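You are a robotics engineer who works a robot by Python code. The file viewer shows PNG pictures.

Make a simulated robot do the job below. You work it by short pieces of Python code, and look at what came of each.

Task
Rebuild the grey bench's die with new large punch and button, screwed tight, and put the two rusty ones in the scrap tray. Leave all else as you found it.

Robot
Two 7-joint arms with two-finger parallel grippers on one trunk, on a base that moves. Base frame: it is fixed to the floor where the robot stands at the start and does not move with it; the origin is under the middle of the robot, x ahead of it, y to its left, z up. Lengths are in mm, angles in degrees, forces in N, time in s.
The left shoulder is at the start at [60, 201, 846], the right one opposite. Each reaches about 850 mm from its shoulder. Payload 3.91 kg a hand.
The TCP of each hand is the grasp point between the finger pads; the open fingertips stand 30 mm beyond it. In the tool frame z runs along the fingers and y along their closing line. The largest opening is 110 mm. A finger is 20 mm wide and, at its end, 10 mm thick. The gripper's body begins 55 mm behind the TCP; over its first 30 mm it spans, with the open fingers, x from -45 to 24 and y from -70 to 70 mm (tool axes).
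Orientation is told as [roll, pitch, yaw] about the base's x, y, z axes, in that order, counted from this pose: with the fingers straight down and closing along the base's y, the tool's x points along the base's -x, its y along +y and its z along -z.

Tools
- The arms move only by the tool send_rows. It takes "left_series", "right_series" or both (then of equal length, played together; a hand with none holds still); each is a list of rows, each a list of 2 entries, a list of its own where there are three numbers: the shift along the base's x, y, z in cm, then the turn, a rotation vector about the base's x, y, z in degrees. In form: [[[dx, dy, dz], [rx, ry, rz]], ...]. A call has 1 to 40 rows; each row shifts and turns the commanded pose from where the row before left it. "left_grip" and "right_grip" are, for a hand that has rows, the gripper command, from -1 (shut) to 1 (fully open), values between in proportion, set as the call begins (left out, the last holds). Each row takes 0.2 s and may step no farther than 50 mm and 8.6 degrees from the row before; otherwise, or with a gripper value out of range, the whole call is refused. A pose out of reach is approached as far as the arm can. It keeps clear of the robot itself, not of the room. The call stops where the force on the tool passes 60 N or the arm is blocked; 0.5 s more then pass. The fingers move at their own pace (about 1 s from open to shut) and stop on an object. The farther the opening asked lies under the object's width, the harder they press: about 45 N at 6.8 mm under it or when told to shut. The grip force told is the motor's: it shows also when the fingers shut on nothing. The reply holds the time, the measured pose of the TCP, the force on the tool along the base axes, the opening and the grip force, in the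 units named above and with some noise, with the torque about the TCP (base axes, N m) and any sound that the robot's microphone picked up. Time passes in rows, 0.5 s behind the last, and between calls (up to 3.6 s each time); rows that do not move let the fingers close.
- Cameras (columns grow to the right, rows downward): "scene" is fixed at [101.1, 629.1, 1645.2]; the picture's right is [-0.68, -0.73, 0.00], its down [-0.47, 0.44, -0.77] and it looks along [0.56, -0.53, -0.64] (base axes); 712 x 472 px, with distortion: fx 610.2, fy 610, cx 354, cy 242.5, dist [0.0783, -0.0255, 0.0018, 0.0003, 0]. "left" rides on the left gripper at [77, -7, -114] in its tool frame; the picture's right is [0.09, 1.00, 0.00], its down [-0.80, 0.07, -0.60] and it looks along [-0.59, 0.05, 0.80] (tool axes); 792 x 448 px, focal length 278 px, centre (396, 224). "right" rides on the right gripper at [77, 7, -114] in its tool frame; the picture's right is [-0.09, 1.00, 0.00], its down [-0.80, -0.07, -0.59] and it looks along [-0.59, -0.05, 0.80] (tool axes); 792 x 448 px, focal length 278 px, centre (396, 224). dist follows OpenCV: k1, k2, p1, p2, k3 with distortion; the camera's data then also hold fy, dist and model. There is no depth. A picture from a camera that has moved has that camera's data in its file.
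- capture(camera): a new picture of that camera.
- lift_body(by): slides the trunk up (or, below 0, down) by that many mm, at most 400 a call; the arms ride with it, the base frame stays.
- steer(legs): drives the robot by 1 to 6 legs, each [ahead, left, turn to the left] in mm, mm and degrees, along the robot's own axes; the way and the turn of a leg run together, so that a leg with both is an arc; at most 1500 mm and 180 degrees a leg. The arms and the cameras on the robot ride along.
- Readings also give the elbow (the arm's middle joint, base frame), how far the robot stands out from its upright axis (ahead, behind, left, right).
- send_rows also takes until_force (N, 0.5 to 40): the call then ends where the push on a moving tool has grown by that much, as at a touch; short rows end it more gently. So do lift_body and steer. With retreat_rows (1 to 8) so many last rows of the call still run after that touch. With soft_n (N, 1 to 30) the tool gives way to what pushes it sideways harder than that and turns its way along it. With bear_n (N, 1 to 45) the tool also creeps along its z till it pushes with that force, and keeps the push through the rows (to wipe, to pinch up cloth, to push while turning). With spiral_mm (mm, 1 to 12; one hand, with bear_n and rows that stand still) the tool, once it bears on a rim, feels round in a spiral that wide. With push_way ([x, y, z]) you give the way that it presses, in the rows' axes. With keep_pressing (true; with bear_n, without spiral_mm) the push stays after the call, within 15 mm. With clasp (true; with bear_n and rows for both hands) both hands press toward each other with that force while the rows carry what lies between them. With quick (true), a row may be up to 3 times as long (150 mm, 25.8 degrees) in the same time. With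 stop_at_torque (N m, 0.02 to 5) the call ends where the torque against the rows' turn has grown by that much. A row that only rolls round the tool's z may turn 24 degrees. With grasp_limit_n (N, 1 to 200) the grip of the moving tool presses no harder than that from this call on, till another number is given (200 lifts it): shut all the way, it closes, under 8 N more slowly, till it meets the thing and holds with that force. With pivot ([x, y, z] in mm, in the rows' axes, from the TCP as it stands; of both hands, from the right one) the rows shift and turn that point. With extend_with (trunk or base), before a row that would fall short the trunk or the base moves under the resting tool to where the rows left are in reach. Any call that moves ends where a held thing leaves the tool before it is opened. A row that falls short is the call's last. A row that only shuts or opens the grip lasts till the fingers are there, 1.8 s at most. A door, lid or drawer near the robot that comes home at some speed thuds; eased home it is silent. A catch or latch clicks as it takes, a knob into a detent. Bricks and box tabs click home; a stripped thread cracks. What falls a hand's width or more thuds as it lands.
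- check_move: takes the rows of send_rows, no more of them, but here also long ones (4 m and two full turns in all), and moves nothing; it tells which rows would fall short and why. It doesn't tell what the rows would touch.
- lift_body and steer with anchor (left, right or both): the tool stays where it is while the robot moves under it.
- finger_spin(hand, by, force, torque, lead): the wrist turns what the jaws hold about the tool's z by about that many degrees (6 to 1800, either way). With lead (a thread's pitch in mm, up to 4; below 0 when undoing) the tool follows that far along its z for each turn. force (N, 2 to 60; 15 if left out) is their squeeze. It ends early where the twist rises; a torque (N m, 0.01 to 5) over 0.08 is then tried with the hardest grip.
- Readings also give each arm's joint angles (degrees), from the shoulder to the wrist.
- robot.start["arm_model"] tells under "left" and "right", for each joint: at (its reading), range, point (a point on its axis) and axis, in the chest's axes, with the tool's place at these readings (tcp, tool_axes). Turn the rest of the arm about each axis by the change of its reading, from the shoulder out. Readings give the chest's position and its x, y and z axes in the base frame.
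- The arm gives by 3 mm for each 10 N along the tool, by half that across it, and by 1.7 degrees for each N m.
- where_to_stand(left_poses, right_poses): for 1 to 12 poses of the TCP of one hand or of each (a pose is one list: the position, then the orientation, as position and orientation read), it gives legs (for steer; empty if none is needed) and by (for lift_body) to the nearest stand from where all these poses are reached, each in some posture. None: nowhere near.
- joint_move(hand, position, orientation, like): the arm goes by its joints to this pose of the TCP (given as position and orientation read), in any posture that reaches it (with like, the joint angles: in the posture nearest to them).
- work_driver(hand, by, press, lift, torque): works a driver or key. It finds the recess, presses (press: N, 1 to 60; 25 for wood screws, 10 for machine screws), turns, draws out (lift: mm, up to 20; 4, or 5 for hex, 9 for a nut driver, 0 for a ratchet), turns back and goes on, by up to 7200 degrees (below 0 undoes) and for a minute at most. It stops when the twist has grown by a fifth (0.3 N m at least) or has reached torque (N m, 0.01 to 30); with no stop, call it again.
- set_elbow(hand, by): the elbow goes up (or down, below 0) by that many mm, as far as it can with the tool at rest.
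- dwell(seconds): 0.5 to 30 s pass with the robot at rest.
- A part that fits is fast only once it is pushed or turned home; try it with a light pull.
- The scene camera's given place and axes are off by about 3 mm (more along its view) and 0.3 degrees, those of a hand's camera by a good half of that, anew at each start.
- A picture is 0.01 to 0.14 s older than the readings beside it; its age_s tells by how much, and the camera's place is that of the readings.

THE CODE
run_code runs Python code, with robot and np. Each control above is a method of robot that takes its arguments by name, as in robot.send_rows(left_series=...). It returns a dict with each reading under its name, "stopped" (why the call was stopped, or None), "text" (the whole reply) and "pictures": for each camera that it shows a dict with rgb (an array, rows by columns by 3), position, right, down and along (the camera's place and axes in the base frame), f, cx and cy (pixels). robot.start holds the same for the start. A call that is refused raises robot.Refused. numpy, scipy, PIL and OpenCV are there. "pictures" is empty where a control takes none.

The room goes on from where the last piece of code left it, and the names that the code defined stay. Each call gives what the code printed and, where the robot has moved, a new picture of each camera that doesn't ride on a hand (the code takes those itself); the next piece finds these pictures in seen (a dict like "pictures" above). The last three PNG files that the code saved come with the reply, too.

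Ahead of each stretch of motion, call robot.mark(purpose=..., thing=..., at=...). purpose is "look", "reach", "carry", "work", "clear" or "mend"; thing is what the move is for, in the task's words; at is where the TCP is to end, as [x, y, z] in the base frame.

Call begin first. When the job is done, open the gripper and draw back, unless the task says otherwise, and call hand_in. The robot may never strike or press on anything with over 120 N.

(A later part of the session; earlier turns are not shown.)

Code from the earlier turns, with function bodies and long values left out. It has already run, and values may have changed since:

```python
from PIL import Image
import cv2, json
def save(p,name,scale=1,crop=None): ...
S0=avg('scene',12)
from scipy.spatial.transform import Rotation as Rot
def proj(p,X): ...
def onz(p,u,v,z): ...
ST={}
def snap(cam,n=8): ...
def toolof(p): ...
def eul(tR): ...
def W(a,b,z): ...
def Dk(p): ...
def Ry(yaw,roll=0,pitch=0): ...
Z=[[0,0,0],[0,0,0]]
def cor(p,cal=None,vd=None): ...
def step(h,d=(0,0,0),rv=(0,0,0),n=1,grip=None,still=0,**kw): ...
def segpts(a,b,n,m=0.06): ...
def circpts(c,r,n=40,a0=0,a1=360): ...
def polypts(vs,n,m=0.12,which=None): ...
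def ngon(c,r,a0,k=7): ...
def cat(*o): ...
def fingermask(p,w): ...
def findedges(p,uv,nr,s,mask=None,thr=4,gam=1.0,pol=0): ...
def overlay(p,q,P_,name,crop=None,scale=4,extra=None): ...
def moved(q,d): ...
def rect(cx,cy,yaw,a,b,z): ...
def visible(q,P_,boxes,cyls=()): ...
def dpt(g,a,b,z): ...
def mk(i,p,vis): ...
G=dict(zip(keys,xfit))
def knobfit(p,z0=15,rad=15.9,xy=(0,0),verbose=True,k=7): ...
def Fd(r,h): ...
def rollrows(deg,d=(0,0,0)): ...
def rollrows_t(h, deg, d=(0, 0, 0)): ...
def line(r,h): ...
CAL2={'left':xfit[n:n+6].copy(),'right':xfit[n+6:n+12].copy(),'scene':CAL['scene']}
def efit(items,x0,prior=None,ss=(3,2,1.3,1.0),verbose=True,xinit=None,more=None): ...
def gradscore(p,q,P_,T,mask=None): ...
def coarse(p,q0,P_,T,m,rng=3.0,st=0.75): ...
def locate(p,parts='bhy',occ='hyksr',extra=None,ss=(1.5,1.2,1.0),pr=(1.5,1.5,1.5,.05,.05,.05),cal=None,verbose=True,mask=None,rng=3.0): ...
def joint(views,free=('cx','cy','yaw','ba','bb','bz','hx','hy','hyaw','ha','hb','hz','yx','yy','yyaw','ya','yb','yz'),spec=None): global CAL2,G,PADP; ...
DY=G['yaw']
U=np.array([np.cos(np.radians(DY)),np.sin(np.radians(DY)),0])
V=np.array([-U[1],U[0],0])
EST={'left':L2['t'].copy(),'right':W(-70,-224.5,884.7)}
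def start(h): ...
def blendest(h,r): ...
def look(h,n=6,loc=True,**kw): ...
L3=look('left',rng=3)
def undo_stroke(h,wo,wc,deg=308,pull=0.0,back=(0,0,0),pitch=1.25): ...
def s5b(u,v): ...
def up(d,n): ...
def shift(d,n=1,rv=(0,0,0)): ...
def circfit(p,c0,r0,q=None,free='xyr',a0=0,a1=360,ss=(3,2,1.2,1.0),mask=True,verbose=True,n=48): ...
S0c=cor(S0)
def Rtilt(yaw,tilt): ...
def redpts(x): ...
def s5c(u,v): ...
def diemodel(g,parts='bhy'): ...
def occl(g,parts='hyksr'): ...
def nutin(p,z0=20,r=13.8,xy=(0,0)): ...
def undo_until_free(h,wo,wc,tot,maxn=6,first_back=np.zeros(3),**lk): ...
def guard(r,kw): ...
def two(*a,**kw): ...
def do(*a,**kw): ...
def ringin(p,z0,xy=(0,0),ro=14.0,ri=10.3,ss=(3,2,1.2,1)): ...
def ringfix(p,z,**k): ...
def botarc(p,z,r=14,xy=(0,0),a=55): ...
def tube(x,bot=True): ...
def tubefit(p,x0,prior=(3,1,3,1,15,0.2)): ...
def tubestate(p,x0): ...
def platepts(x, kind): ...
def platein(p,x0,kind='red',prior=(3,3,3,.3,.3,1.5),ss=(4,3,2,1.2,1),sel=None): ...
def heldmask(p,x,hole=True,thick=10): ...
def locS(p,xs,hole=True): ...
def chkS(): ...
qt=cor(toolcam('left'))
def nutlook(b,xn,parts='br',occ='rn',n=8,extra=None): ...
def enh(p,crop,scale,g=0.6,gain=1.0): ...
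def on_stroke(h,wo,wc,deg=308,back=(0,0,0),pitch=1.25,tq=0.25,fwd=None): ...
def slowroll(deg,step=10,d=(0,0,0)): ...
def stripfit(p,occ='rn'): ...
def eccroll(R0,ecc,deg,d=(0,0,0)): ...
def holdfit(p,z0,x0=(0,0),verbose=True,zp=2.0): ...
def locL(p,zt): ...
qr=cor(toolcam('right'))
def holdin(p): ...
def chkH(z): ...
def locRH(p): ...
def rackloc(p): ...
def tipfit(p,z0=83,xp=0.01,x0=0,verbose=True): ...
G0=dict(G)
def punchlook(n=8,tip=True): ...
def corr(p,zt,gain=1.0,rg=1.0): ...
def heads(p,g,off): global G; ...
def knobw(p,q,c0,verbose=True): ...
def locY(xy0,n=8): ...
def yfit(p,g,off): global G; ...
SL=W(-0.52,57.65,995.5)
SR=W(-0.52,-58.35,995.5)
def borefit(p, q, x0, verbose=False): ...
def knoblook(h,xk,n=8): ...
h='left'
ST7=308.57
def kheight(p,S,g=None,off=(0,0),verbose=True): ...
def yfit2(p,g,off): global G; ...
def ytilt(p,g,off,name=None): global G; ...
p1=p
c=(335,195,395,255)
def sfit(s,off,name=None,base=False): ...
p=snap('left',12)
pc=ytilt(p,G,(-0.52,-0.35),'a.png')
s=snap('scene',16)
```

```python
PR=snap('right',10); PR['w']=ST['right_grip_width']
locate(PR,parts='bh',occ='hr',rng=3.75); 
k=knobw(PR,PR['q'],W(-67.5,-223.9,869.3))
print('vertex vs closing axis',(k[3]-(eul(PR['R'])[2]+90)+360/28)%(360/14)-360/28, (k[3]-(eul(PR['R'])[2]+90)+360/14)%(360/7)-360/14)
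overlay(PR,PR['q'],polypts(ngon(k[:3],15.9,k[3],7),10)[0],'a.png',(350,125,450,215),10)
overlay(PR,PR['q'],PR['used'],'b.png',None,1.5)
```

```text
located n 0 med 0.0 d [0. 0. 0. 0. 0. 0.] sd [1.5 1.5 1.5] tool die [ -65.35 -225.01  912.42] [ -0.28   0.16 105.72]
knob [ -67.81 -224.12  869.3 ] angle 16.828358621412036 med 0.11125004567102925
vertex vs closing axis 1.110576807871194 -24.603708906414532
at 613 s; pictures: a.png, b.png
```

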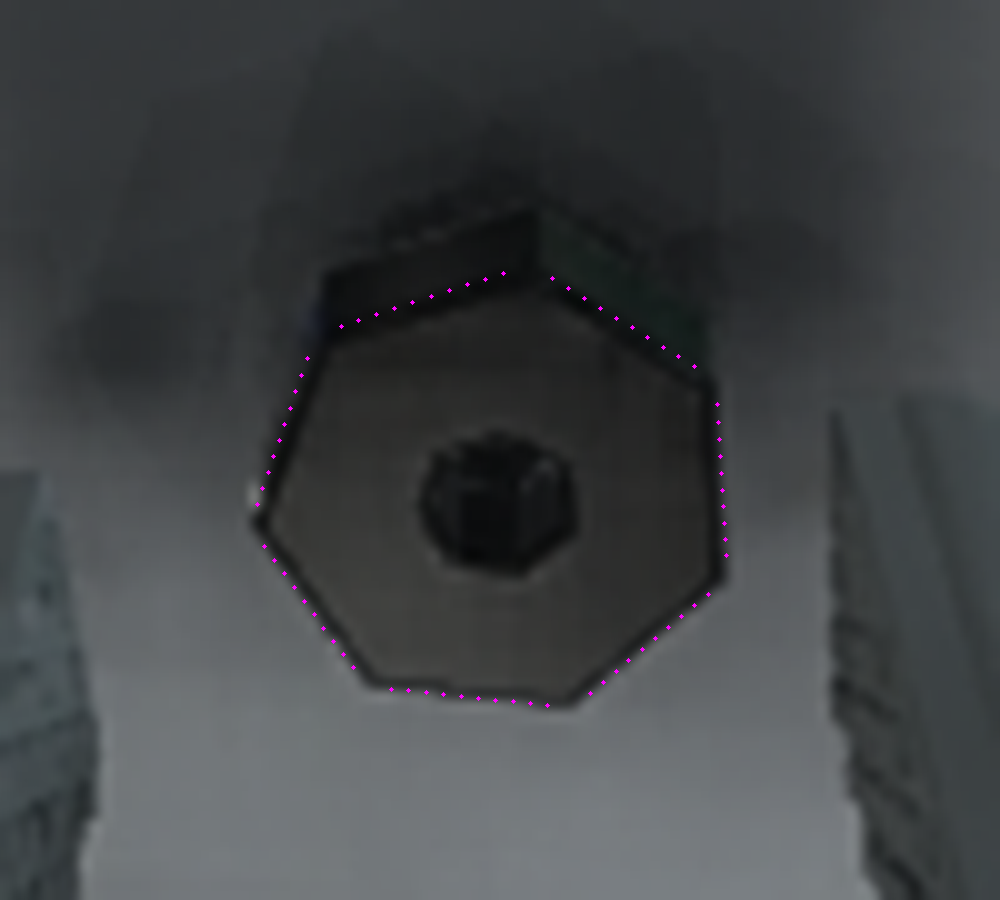

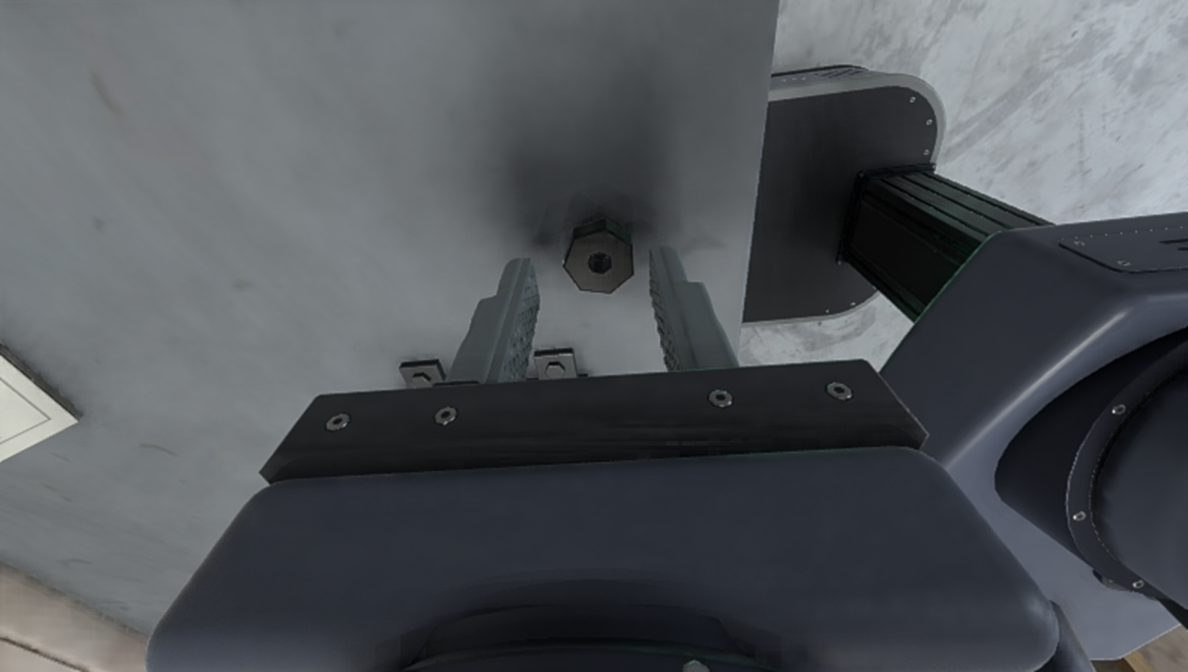

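```python
EST['right']=PR['t'].copy()
kc=onz(PR['q'],399.9,175.5,869.3); print(Dk(kc))
tg=kc-0.3*PR['R'][:,1]; tg[2]=884.3
robot.mark(purpose='reach',thing='knob',at=tg.tolist())
wr=[(np.r_[tg[:2],903],Ry(106.8),5),(tg,Ry(106.8))]
wl=[(SL+[0,0,70],Ry(-62),20),(W(15,225,1068),Ry(-62))]
r=two(wr,wl,gl=44,gr=40,pl=dict(v=30),pr=dict(v=8,acc=5),dl=2)
PR=snap('right',10); PR['w']=ST['right_grip_width']
xk=borefit(PR,qr,[0,0.3,15,-90,0],True)
overlay(PR,qr,polypts(ngon(xk[:3],15.9+xk[4],xk[3],7),10)[0],'a.png',(340,130,460,235),8)
s=snap('scene',16); sfit(s,(-0.6,-0.2),'b.png')
```

```text
[ -67.94 -223.97  869.3 ]
t 615.9 stopped: None ["left joints allow a turn about the tool's z of: [150.0, -230.0]", "right joints allow a turn about the tool's z of: [330.0, -120.0]"]
  right pos [698.5, -130.2, 884.0] die [ -70.02 -224.2   884.  ] ori [0.0, -0.1, 106.7] F(die) [ 0.31  0.32 -1.  ] T [-0.03, 0.04, 0.01] w 40.0 g 0.1 
     j [17.9, 20.0, 9.6, 125.1, -39.1, 38.4, -66.6] elb [546.7, -255.7, 1335.4]
  left pos [647.5, 324.6, 1067.6] die [  14.85  225.51 1067.6 ] ori [0.2, 0.2, -62.0] F(die) [0.22 0.04 0.8 ] T [-0.02, 0.04, 0.0] w 44.1 g 0.0 
     j [5.4, 18.7, 25.6, 94.9, -27.9, 77.0, -51.5] elb [346.9, 378.4, 1345.8]
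    right est [ -67.64 -223.98  884.3 ] cam-pose die [ -68.99 -224.61  882.3 ] [ -0.07   0.01 106.7 ]
    left est [  15.  225. 1068.] cam-pose die [  13.85  224.88 1069.11] [  0.05   0.22 -61.93]
efit n [61] med 0.092 x [ -0.5   -0.27  15.   -90.56  -0.03] sd [0.04 0.03 0.01 0.42 0.03]
efit n [3] med 0.065 x [ -0.61  -0.2  984.3   -0.02   1.44] sd [0.2  0.2  0.1  0.3  0.75]
at 616 s; pictures: scene, a.png, b.png
```

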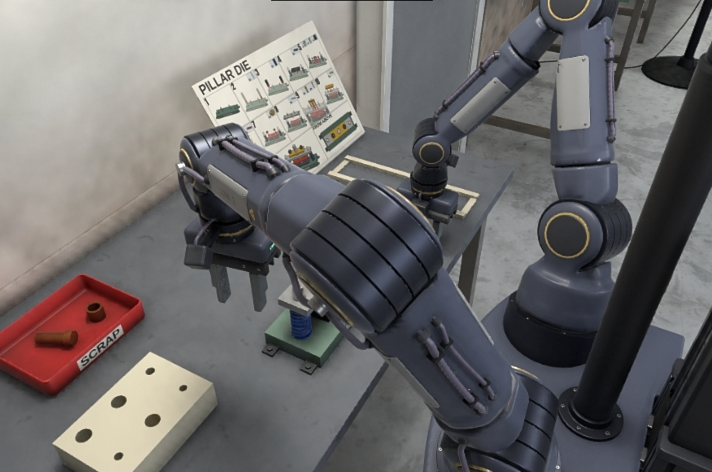

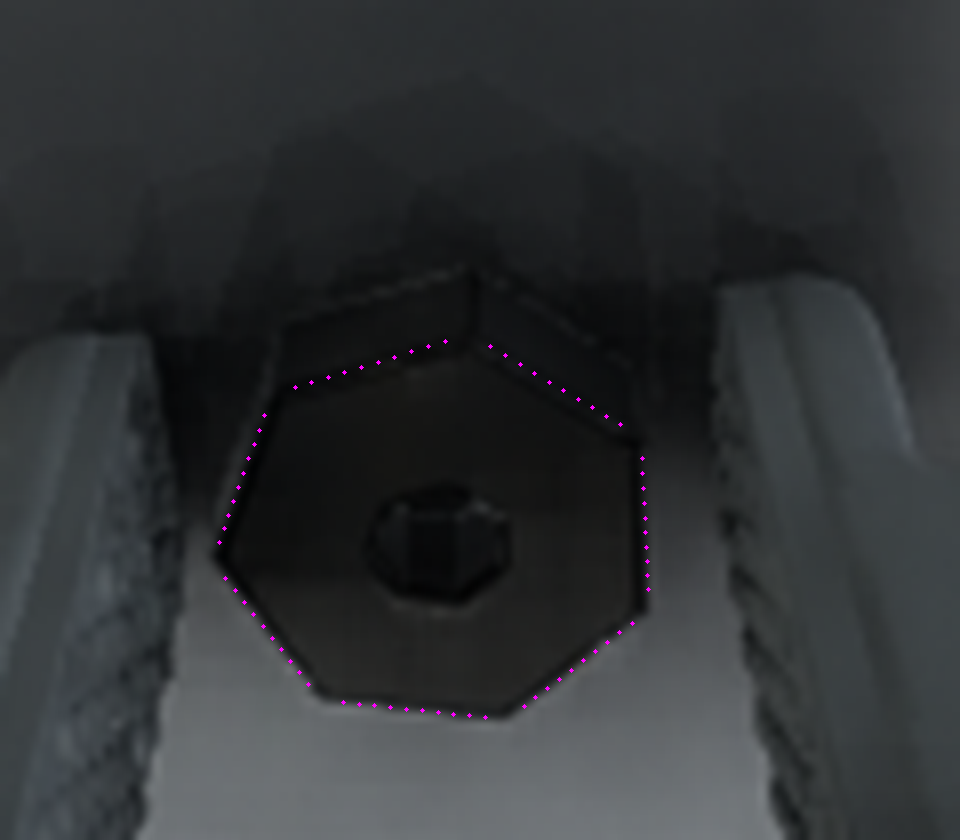

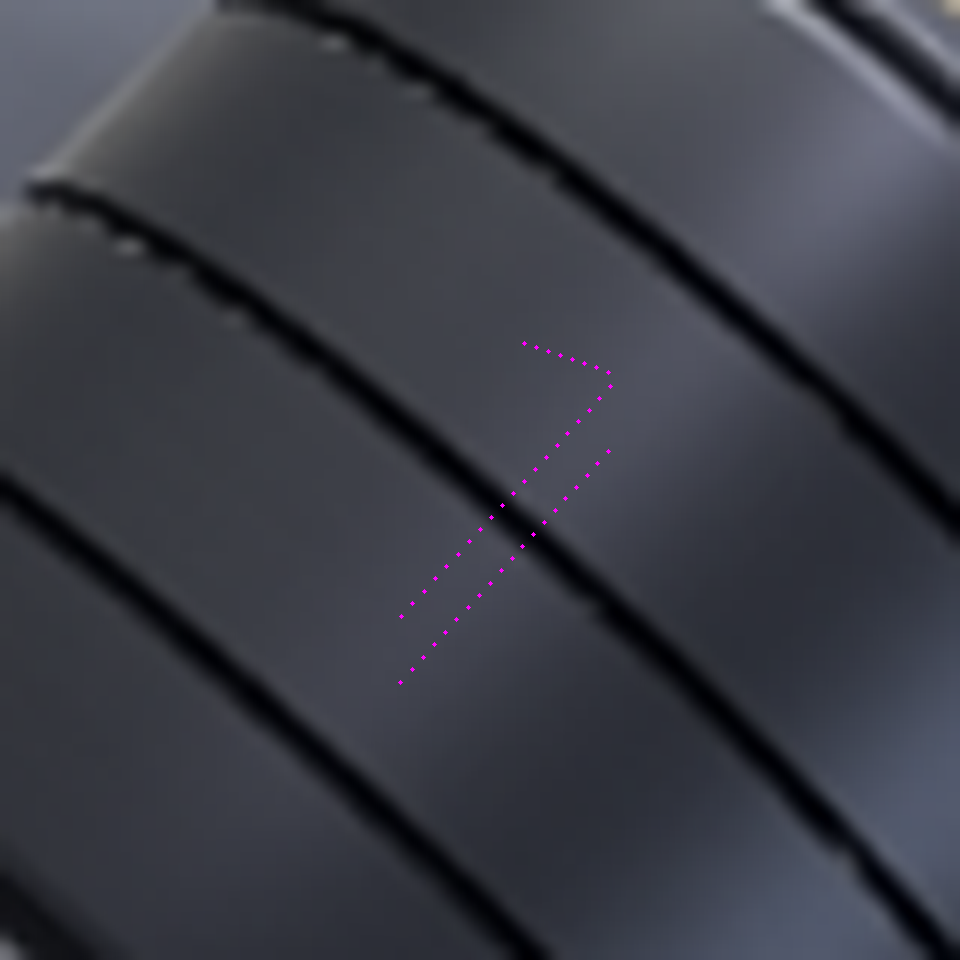

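```python
h='right'
t,R=toolof(PR); dcor=R@np.array([-0.4,-0.4,0]); dcor[2]=0
r=do(h,shift(dcor,1)+[Z]*4,21)
assert 27<ST['right_grip_width']<32
PR=snap('right',10); PR['w']=ST['right_grip_width']; RK_grip=PR
xk=borefit(PR,qr,[0,0.3,15,-90,0],True); xkR=xk[:3].copy()
EST[h]=(EST[h]+toolof(PR)[0])/2
robot.mark(purpose='carry',thing='knob',at=(SR+[0,0,29]).tolist())
e=EST[h]
wr=[(e+[0,0,50],Ry(115),30),(W(-55,-190,1048),Ry(165),45),(SR+[0,0,56],Ry(208),14),(SR+[0,0,41],Ry(210))]
rows=two(wr,None,go=False,pr=dict(v=24,acc=7))
r=two(wr,None,pr=dict(v=24,acc=7))
p=knoblook(h,xkR,10)
xk=borefit(p,qr,[0,0.3,15,-90,0],True)
pc=ytilt(p,G,(-0.52,-0.35),'a.png')
print('reference, untouched die:'); 
for kk in ('R2','R3'):
    pp=globals()[kk]; print(kk,eul(pp['R'])); ytilt(pp,G0,(0,0))
```

```text
t 617.5 None die [ -69.36 -222.73  884.3 ] ori [0.0, -0.1, 106.7] F [-0.18 -0.26  0.2 ] T [0.0, 0.01, 0.01] w 30.8 g 44.0 j7 -66.5 []
   mean F [-0.04  0.31 -0.11]
efit n [41] med 0.082 x [  0.79   0.09  15.   -89.38   0.14] sd [0.03 0.06 0.01 0.47 0.03]
{'right': 19}
19 rows: every row is in reach
t 621.8 stopped: None ["right joints allow a turn about the tool's z of: [360.0, -50.0]"]
  right pos [711.6, 48.8, 1034.8] die [  -4.91  -56.95 1034.8 ] ori [-0.1, -0.1, -149.8] F(die) [-0.49  0.78 -0.1 ] T [-0.01, 0.01, 0.03] w 30.8 g 43.6 
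     j [2.6, 25.2, 34.6, 100.1, -32.6, 73.0, -148.4] elb [570.3, -211.9, 1331.5]
    right est [  -0.52  -58.35 1036.5 ] cam-pose die [  -3.6   -58.38 1035.81] [  -0.14   -0.14 -149.85]
located n 218 med 0.17 d [ 0.46  0.12 -0.52  0.02  0.12 -0.07] sd [0.05 0.04 0.07] tool die [  -3.12  -58.4  1035.29] [  -0.22   -0.24 -149.92]
knob top [  -2.4   -58.26 1020.29] bottom [  -2.5   -58.21 1000.29]
efit n [44] med 0.082 x [  0.89   0.08  15.   -89.37  -0.01] sd [0.03 0.05 0.01 0.44 0.03]
efit n [107] med 0.076 x [ -0.87  -0.16 984.14   0.27   0.02] sd [0.04 0.05 0.08 0.04 0.04]
reference, untouched die:
R2 [-0.08 -0.02 59.69]
efit n [84] med 0.08 x [ -0.05   0.08 984.39  -0.07   0.04] sd [0.05 0.07 0.12 0.06 0.13]
R3 [-0.02  0.12 60.22]
efit n [47] med 0.07 x [ -0.03   0.17 984.31  -0.03   0.04] sd [0.06 0.12 0.19 0.08 0.31]
at 622 s; pictures: scene, a.png
```

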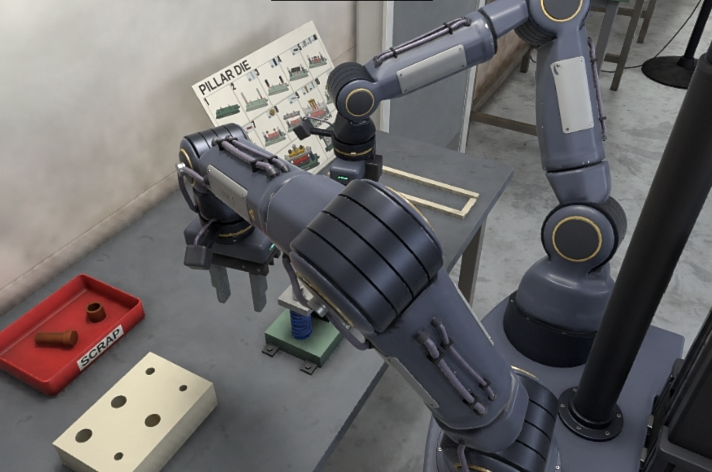

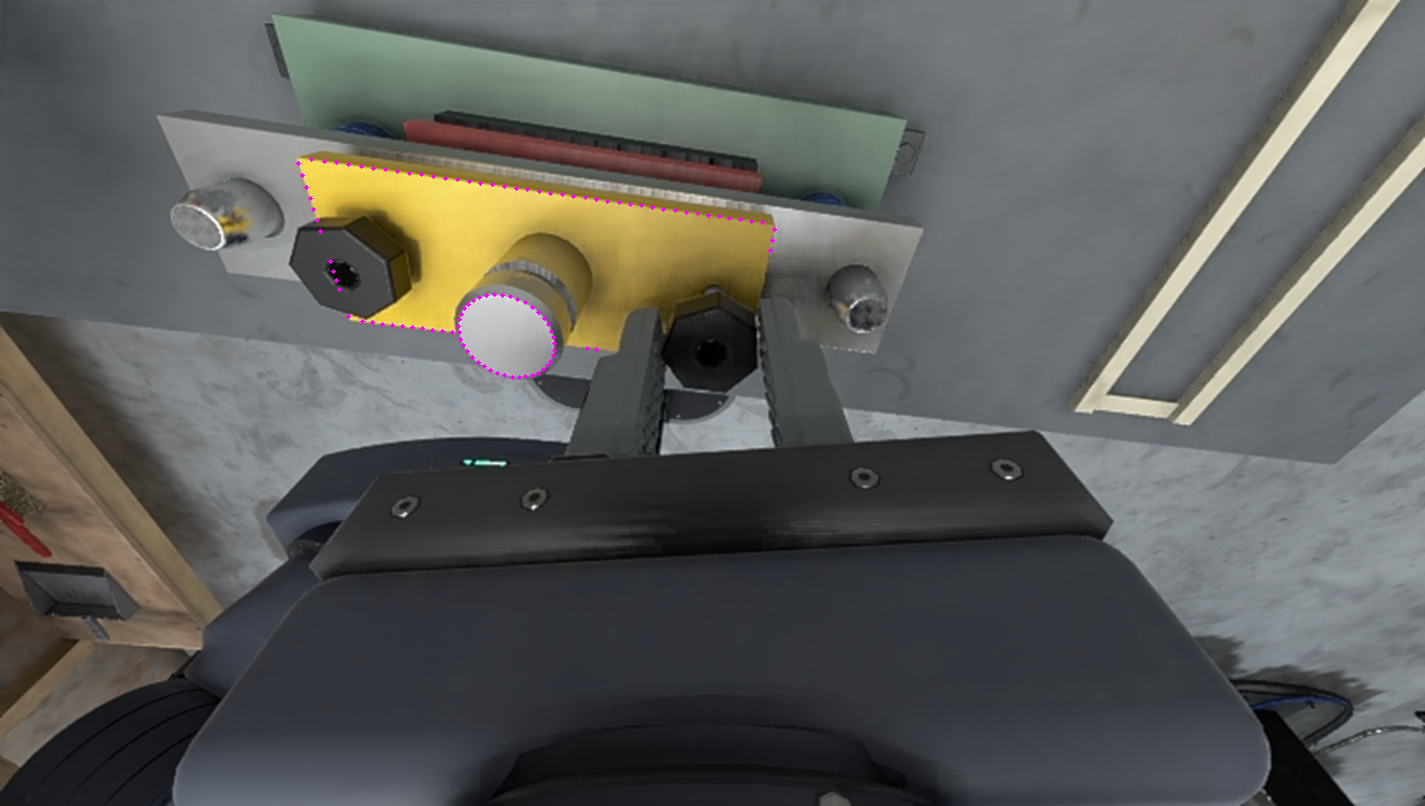

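```python
def hfit(p):
    q0=cor(p,CAL2); m=fingermask(p,p['w'])
    g=dict(G0); Pb,Tb=diemodel(g,'b'); v=visible(q0,Pb,occl(G,'hyskr')); Pb,Tb=Pb[v],Tb[v]
    Pr,Tr=diemodel(g,'h'); v=visible(q0,Pr,occl(G,'ysk')); Pr,Tr=Pr[v],Tr[v]
    c=W(0,0,960.2)
    def fn(x):
        R_=Rot.from_euler('z',x[8],degrees=True).as_matrix()
        return moved(q0,x[:6]),np.r_[Pb,(Pr-c)@R_.T+c+x[6]*U+x[7]*V+[0,0,x[9]]],np.r_[Tb,Tr@R_.T]
    x=efit([(p,fn,m)],np.zeros(10),[1.5,1.5,1.5,.05,.05,.05,1,1,1,0.1],ss=(1.5,1.2,1),xinit=np.r_[p['d'],-0.5,-0.35,0,0],verbose=False)
    print('holder offset',x[6:],'sd',efit.sd[6:],'med',efit.med,'tool',Dk(toolof(p)[0]+x[:3])); return x
x=hfit(p)
ho=(x[6],x[7],x[8])
hc=W(x[6],x[7],0); G['hx'],G['hy'],G['hyaw']=hc[0]-G['cx'],hc[1]-G['cy'],x[8]
SR=W(x[6]+58*np.radians(x[8]),x[7]-58,995.5); SL=W(x[6]-58*np.radians(x[8]),x[7]+58,995.5); print(Dk(SR),Dk(SL))
def knoblook(h,xk,n=8):
    q=qt if h=='left' else qr
    p=snap(h,n); p['w']=ST[h+'_grip_width']
    m=np.zeros((448,792),np.uint8)
    B=np.r_[circpts(xk[:3],17,24)[0],circpts(xk[:3]+[0,0,12],17,24)[0],circpts(xk[:3]+[0,0,20],10,24)[0]]
    cv2.fillConvexPoly(m,cv2.convexHull(np.round(proj(q,B)-0.5).astype(np.int32)),1)
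    locate(p,parts='bh',occ='hyskr',mask=m,rng=3.75); EST[h]=p['t'].copy()
    print('knob top',Dk(p['t']+p['R']@xk[:3]),'bottom',Dk(p['t']+p['R']@(xk[:3]+[0,0,20])))
    return p
xkR=np.array([0.55,0.1,15.5])
p=knoblook(h,xkR)
d=SR+[0,0,2.2]-(p['t']+p['R']@(xkR+[0,0,20])); d[:2]*=0.9
rv=np.degrees(Rot.from_matrix(Ry(210)@p['R'].T).as_rotvec())*0.8; d-=np.cross(np.radians(rv),[0,0,-35.5])
r=do(h,shift(d,2,rv))
p=knoblook(h,xkR)
```

```text
holder offset [-0.63  0.02  0.08 -0.03] sd [0.08 0.1  0.03 0.08] med 0.06323140832287012 tool [  -3.39  -57.98 1035.39]
[ -0.55 -57.98 995.5 ] [ -0.72  58.02 995.5 ]
located n 115 med 0.065 d [ 0.11  0.48 -0.39 -0.    0.01 -0.01] sd [0.07 0.13 0.09] tool die [  -3.36  -57.95 1035.42] [  -0.14   -0.15 -149.86]
knob top [  -2.85  -57.9  1019.92] bottom [ -2.91 -57.86 999.92]
 t 623.3 None die [  -2.11  -58.75 1034.3 ] ori [-0.1, -0.1, -149.9] F [-0.32  0.31 -0.8 ] T [0.03, 0.04, 0.0] w 30.8 g 43.9 j7 -148.6 []
located n 114 med 0.054 d [-0.19 -0.13 -0.82 -0.02 -0.04 -0.01] sd [0.07 0.13 0.09] tool die [  -0.62  -59.1  1033.65] [  -0.14   -0.16 -149.93]
knob top [  -0.11  -59.04 1018.14] bottom [ -0.18 -59.01 998.14]
at 623 s; pictures: scene
```

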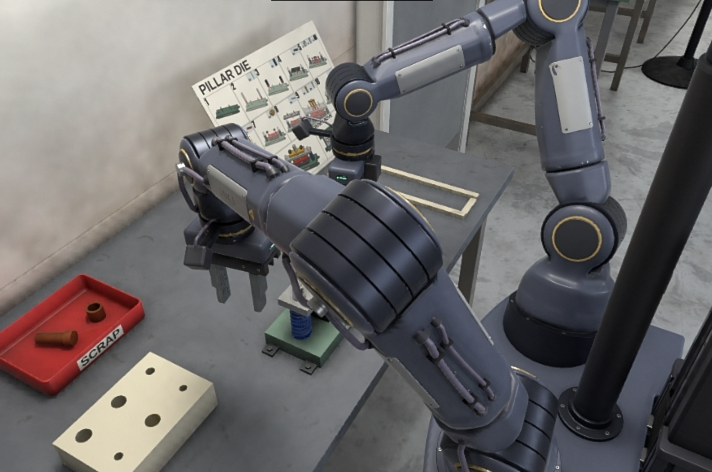

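```python
r=do(h,shift(-0.25*U+0.75*V+np.array([0,0,-1.2]),1))
p=knoblook(h,xkR)
e=SR-(p['t']+p['R']@(xkR+[0,0,20])); e[2]=0; print('err',e@U,e@V)
if np.linalg.norm(e)<0.8:
    r=do(h,shift(0.6*e+np.array([0,0,-0.8]),1)+up(-10,10),until_force=5)
    p=knoblook(h,xkR)
    xk=borefit(p,qr,[0.8,0.1,15,-90,0],True)
    save(p,'a.png',8,(340,130,460,235))
```

```text
t 623.7 None die [  -0.58  -57.86 1033.6 ] ori [-0.1, -0.1, -149.9] F [0.15 1.84 0.1 ] T [0.03, 0.01, 0.02] w 30.8 g 43.5 j7 -148.5 []
located n 114 med 0.053 d [-0.65  0.64  0.69 -0.01  0.02 -0.04] sd [0.07 0.13 0.09] tool die [  -0.35  -58.07 1032.95] [  -0.11   -0.14 -149.92]
knob top [   0.17  -58.02 1017.45] bottom [  0.12 -57.99 997.45]
err -0.6659611060071526 0.013316926581315842
 t 626.1 stopped in row 9 (right hand): the force on the tool changed by as much as was asked; the commanded pose now lies on the row's line, as far along as the tool got die [  -0.34  -57.41 1025.  ] ori [-0.1, -0.1, -149.9] F [-0.7  -1.25  0.  ] T [-0.03, -0.02, -0.01] w 30.8 g 43.8 j7 -148.1 []
located n 113 med 0.051 d [-0.06 -0.51 -0.24 -0.02  0.01 -0.  ] sd [0.06 0.12 0.09] tool die [  -0.41  -58.66 1024.7 ] [  -0.2    -0.1  -149.93]
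knob top [   0.11  -58.59 1009.2 ] bottom [  0.06 -58.53 989.2 ]
efit n [42] med 0.074 x [  0.86  -0.01  15.   -89.18   0.03] sd [0.03 0.06 0.01 0.48 0.03]
at 626 s; pictures: scene, a.png
```

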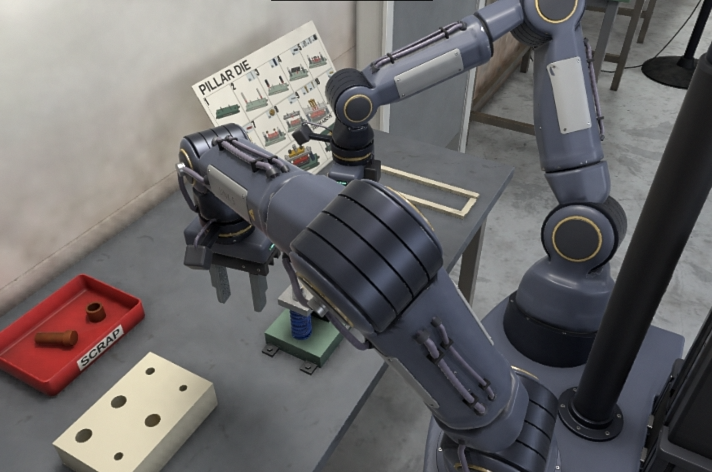

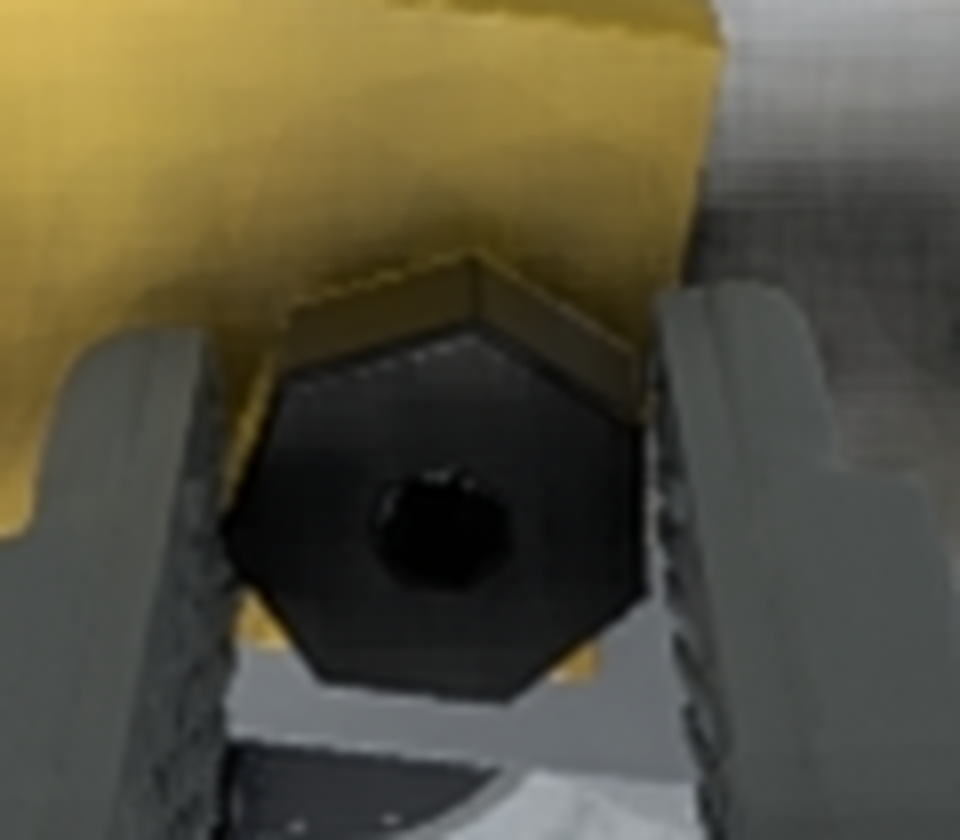

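```python
robot.mark(purpose='work',thing='knob',at=(SR+[0,0,24]).tolist())
z0=p['t'][2]
r=do(h,shift(-0.1*U-0.15*V+np.array([0,0,-1.0]),1)+eccroll(p['R'],(0.4,0.05),-ST7,[0,0,-1.07]),stop_at_torque=0.3)
p=knoblook(h,xkR,4); print('sank',z0-p['t'][2])
F=np.array(r['right_contact_force'])
if not r['stopped'] and z0-p['t'][2]>0.5:
    e=SR-p['t']; e[2]=0; b0=e+0.15*np.r_[F[:2],0]*0.6+[0,0,max(0,0.3*F[2])]
    print('back',b0@U,b0@V,b0[2])
    for i in range(3):
        r=on_stroke(h,40,26,deg=ST7,back=b0 if i==0 else (0,0,0))
        p=knoblook(h,xkR,4)
        if r['stopped']: break
xk=borefit(p,qr,[0.5,0.1,15,-90,0],True)
save(p,'a.png',1.6)
```

```text
t 629.3 None die [   0.21  -58.   1024.6 ] ori [-0.1, 0.0, -98.7] F [-0.28  1.13  1.8 ] T [-0.03, -0.01, 0.04] w 30.8 g 43.7 j7 140.2 []
located n 51 med 0.073 d [-0.02  1.78  0.68  0.01 -0.03 -0.02] sd [0.13 0.29 0.36] tool die [  -0.44  -57.47 1024.62] [ -0.08  -0.08 -98.68]
knob top [  -0.14  -57.03 1009.12] bottom [ -0.18 -57.04 989.12]
sank 0.07968833204449766
efit n [43] med 0.064 x [  0.9    0.04  15.   -89.82  -0.01] sd [0.03 0.06 0.01 0.46 0.03]
at 629 s; pictures: scene, a.png
```

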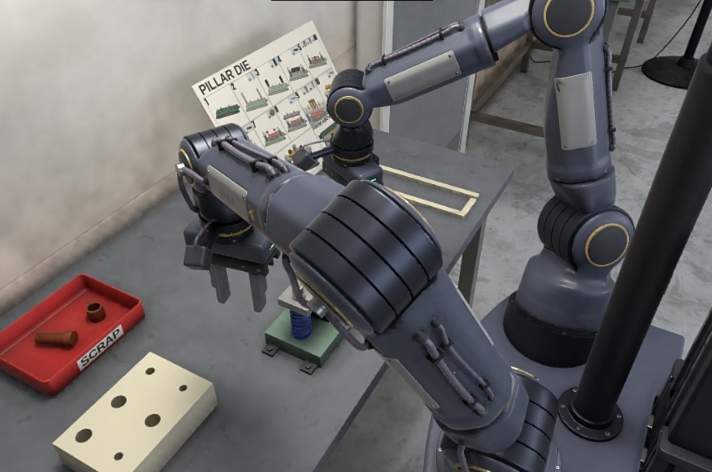

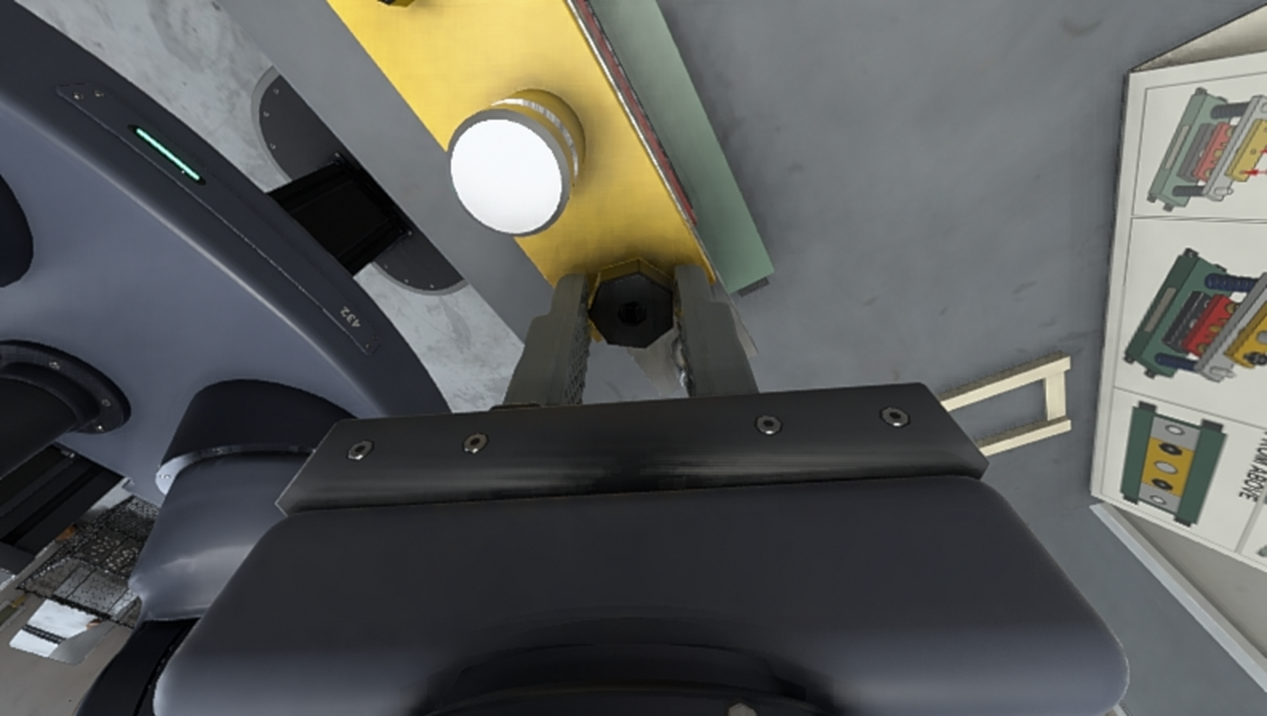

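```python
pk0=None
r=do(h,[Z]*2+rollrows(ST7,-0.1*U-0.2*V+np.array([0,0,0.5])),40)
p=knoblook(h,xkR,10); k=kheight(p,SR); kl=kheight(p,SL)
overlay(p,p['q'],polypts(ngon(k[:3],15.6+k[4],k[3],7),10)[0],'a.png',(340,130,460,235),8)
```

```text
t 633.0 None die [  -0.41  -58.64 1022.5 ] ori [0.1, 0.1, -149.7] F [ 0.28  0.23 -0.2 ] T [0.02, 0.0, 0.02] w 39.6 g 0.0 j7 -148.2 []
located n 111 med 0.088 d [-0.19  1.21 -0.83  0.02 -0.02 -0.13] sd [0.07 0.13 0.09] tool die [  -0.21  -58.78 1023.12] [   0.15    0.05 -149.86]
knob top [   0.37  -58.79 1007.62] bottom [  0.4  -58.83 987.62]
knob top z 1007.38 r 16.18 angle 16.9 med 0.116 [  -0.54  -58.05 1007.38]
knob top z 1004.47 r 15.71 angle 1.3 med 0.139 [  -0.64   58.07 1004.47]
at 633 s; pictures: scene, a.png
```

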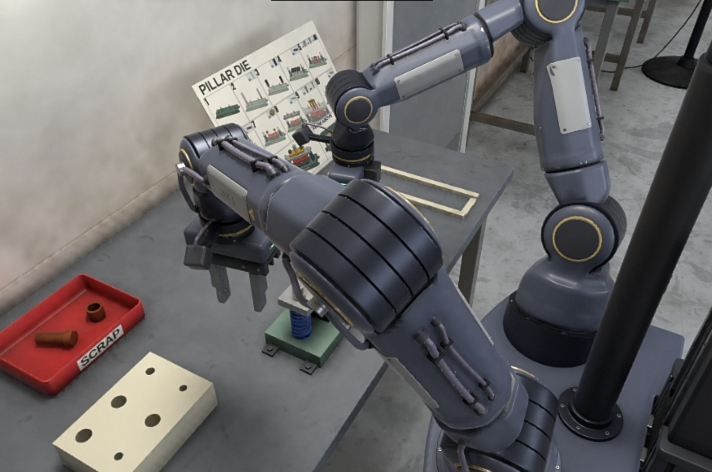

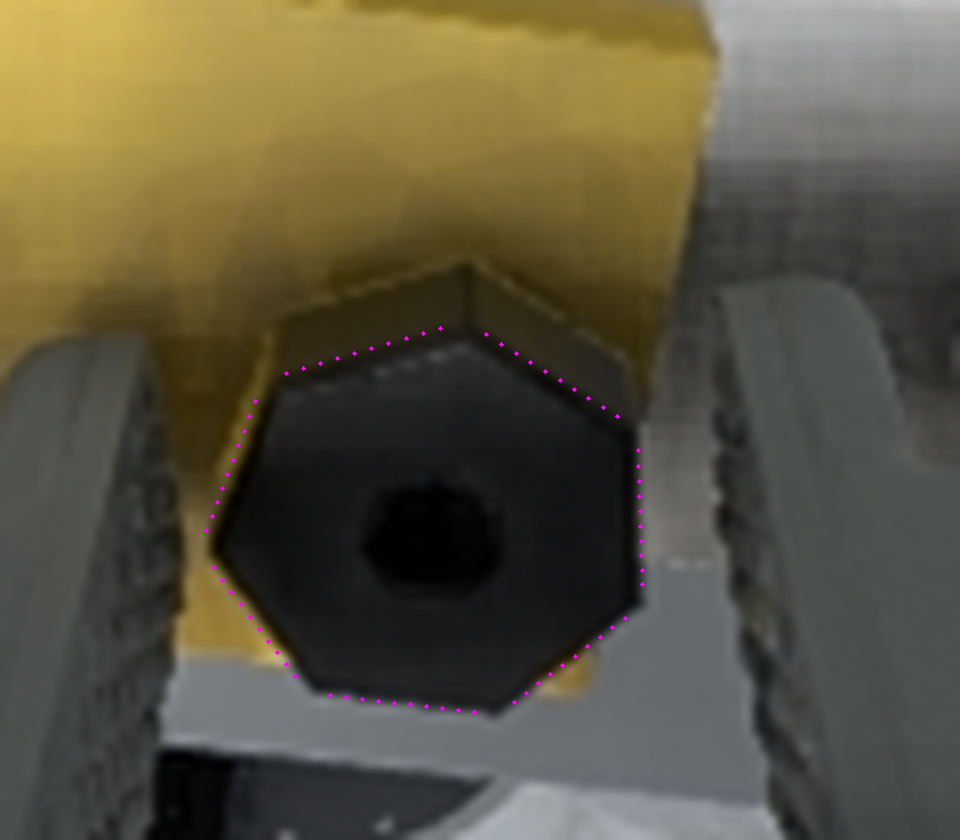

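```python
r=do(h,shift(-0.2*U+0.6*V,1)+[Z]*2+rollrows(-ST7,[0,0,-1.07]),26,stop_at_torque=0.25)
for i in range(2):
    if r['stopped']: break
    r=on_stroke(h,40,26,deg=ST7)
if not r['stopped']:
    r=do(h,[Z]*2+rollrows(ST7,[0,0,0.2]),40)
p=knoblook(h,xkR,10); k=kheight(p,SR); kl=kheight(p,SL); pc=ytilt(p,G,(-0.7,0))
overlay(p,p['q'],polypts(ngon(k[:3],15.6+k[4],k[3],7),10)[0],'a.png',(340,130,460,235),8)
```

```text
t 637.0 None die [   0.71  -57.73 1022.1 ] ori [0.1, -0.1, -98.8] F [ 1.52 -2.56 -0.5 ] T [0.01, -0.05, 0.03] w 30.0 g 26.2 j7 140.4 []
 t 640.7 None die [   0.33  -57.61 1022.4 ] ori [-0.2, -0.2, -149.7] F [ 0.25  0.13 -0.1 ] T [-0.02, 0.03, 0.01] w 40.2 g 0.0 j7 -148.3 []
 t 644.7 None die [  -0.33  -58.04 1020.3 ] ori [0.1, -0.1, -98.5] F [ 0.32 -2.71  1.9 ] T [-0.05, -0.01, 0.02] w 30.7 g 26.2 j7 139.9 []
 t 648.8 None die [  -2.19  -57.99 1021.1 ] ori [0.1, -0.1, -149.9] F [ 1.04 -0.01  0.4 ] T [-0.01, 0.0, -0.03] w 39.8 g 0.1 j7 -148.0 []
 t 653.1 None die [  -0.17  -56.84 1019.5 ] ori [0.2, 0.0, -98.7] F [ 1.4 -1.9 -0.2] T [0.05, -0.04, 0.1] w 31.0 g 26.6 j7 140.0 []
 t 656.8 None die [  -0.54  -57.03 1019.3 ] ori [0.2, 0.0, -149.6] F [ 0.13 -0.25 -0.2 ] T [0.01, -0.04, -0.02] w 39.9 g 0.1 j7 -148.1 []
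located n 111 med 0.057 d [-0.7  -1.25  0.31 -0.01  0.02 -0.02] sd [0.06 0.12 0.09] tool die [  -0.57  -58.07 1018.77] [   0.14    0.15 -149.72]
knob top [   0.04  -58.07 1003.28] bottom [  0.1  -58.11 983.28]
knob top z 1004.16 r 16.16 angle 15.0 med 0.108 [  -0.52  -58.16 1004.16]
knob top z 1004.35 r 15.72 angle 1.5 med 0.123 [  -0.69   58.04 1004.35]
efit n [101] med 0.092 x [ -1.04   0.02 984.31   0.31  -0.  ] sd [0.04 0.05 0.07 0.04 0.04]
at 657 s; pictures: scene, a.png
```

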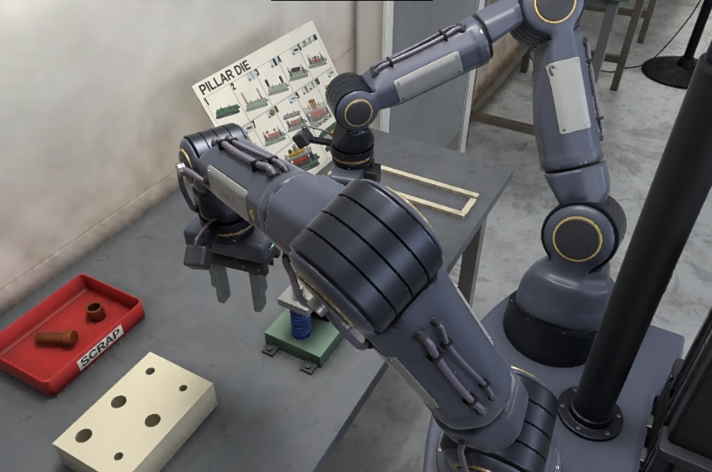

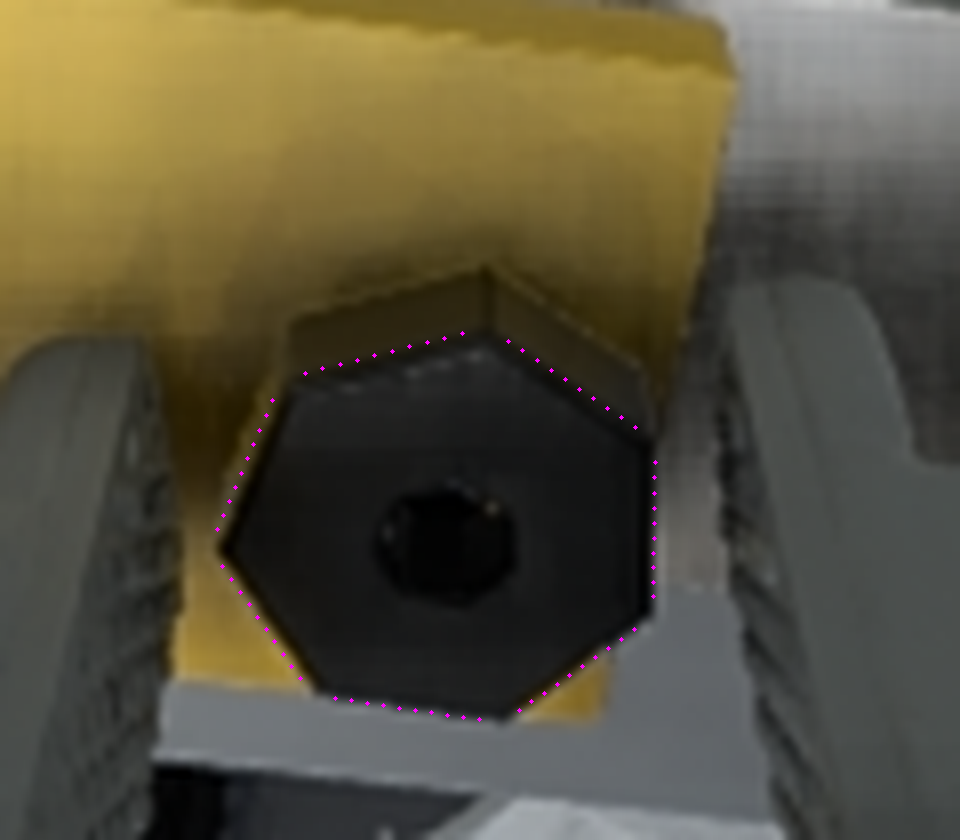

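```python
r=do(h,up(0.8,1)+[Z]*2+slowroll(-187,11,[0,0,-0.65])+slowroll(-100,5,[0,0,-0.35]),21,stop_at_torque=0.3)
print(r['stopped'])
p=knoblook(h,xkR,8); pc=ytilt(p,G,(-0.9,0),'a.png')
```

```text
t 666.8 None die [  -0.93  -57.96 1019.  ] ori [-0.2, -0.1, -76.6] F [ 0.82 -2.76  0.1 ] T [0.02, -0.02, 0.26] w 30.2 g 42.1 j7 119.5 []
None
located n 37 med 0.083 d [-0.22 -0.07  0.76  0.   -0.   -0.02] sd [0.46 1.43 0.37] tool die [  -0.65  -58.49 1018.3 ] [ -0.09  -0.01 -76.7 ]
knob top [  -0.54  -57.95 1002.79] bottom [ -0.57 -57.95 982.79]
efit n [85] med 0.101 x [ -0.79   0.16 984.27   0.36   0.08] sd [0.04 0.15 0.15 0.06 0.2 ]
at 667 s; pictures: scene, a.png
```

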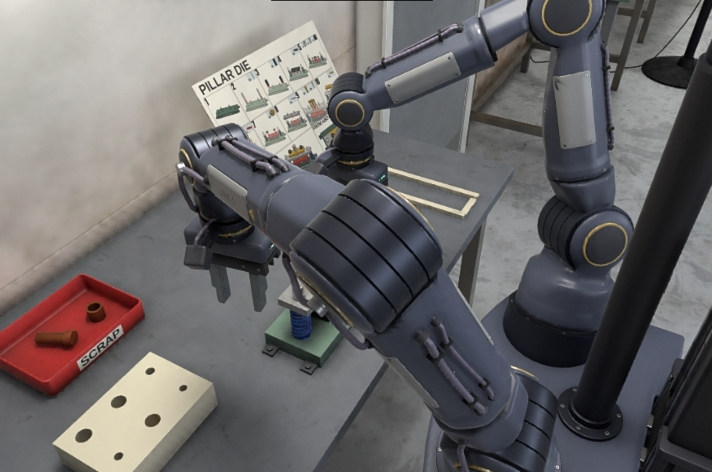

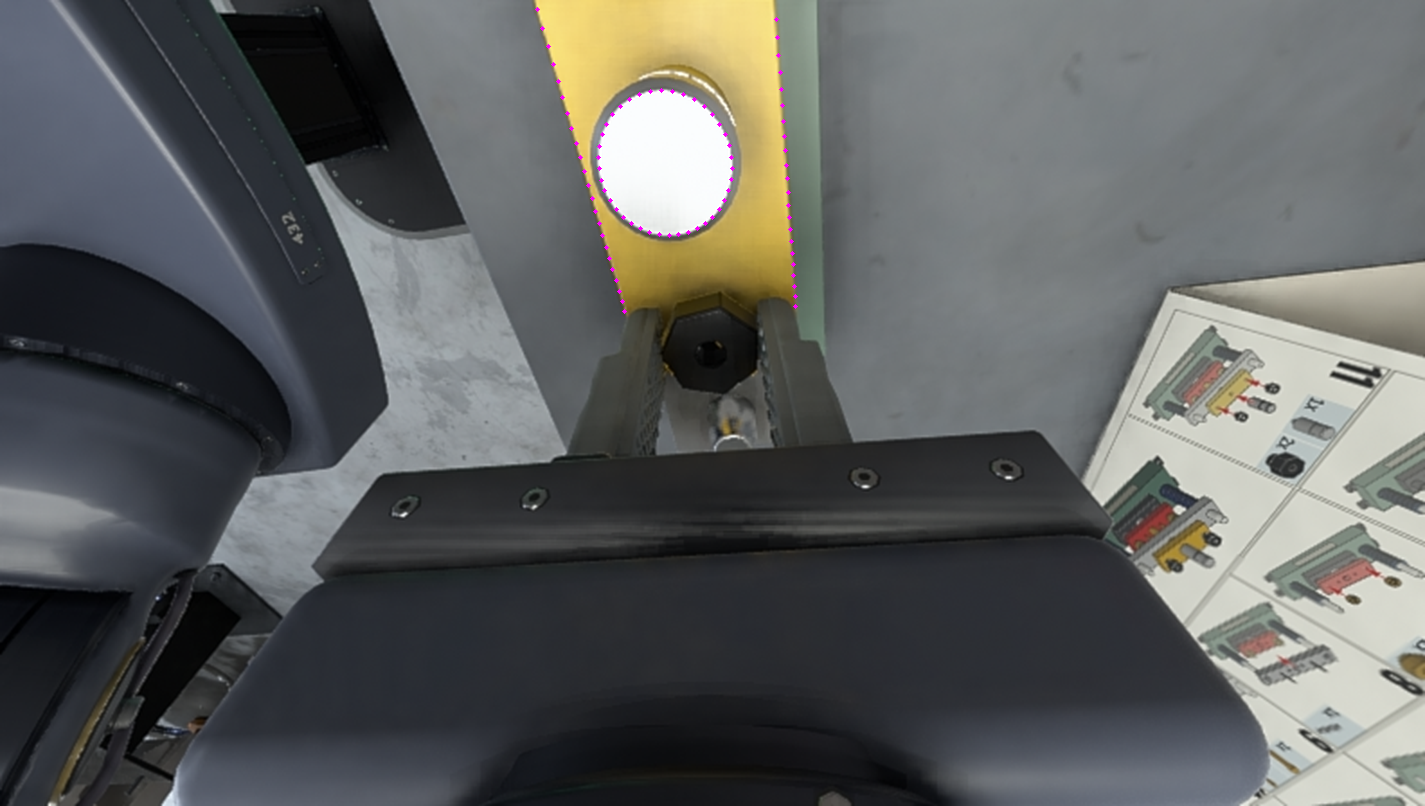

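```python
for i in range(4):
    r=do(h,slowroll(-9,3,[0,0,-0.03]))
    if r['right_ft_torque'][2]>0.38: break
p=snap('right',8); p['w']=ST['right_grip_width']; xk=borefit(p,qr,[0.5,0.1,15,-90,0],True); pc=ytilt(p,G,(-0.9,0))
```

```text
t 667.6 None die [  -1.03  -57.93 1019.  ] ori [-0.2, -0.1, -85.5] F [-0.36 -3.55  0.8 ] T [-0.1, 0.1, 0.34] w 30.2 g 41.8 j7 128.4 []
 t 668.6 None die [  -1.15  -58.   1019.  ] ori [-0.2, 0.0, -94.3] F [ 0.29 -2.81  0.2 ] T [0.06, -0.05, 0.36] w 30.2 g 41.6 j7 136.5 []
 t 669.4 None die [  -1.44  -57.91 1019.  ] ori [-0.1, 0.1, -103.3] F [ 0.76 -4.   -0.7 ] T [-0.12, 0.09, 0.42] w 30.2 g 41.6 j7 144.7 []
efit n [41] med 0.085 x [  0.5   -0.1   15.   -88.33   0.18] sd [0.03 0.06 0.01 0.48 0.03]
efit n [87] med 0.119 x [ -1.09   0.29 984.39   0.41   0.24] sd [0.05 0.08 0.11 0.05 0.1 ]
at 669 s; pictures: scene
```

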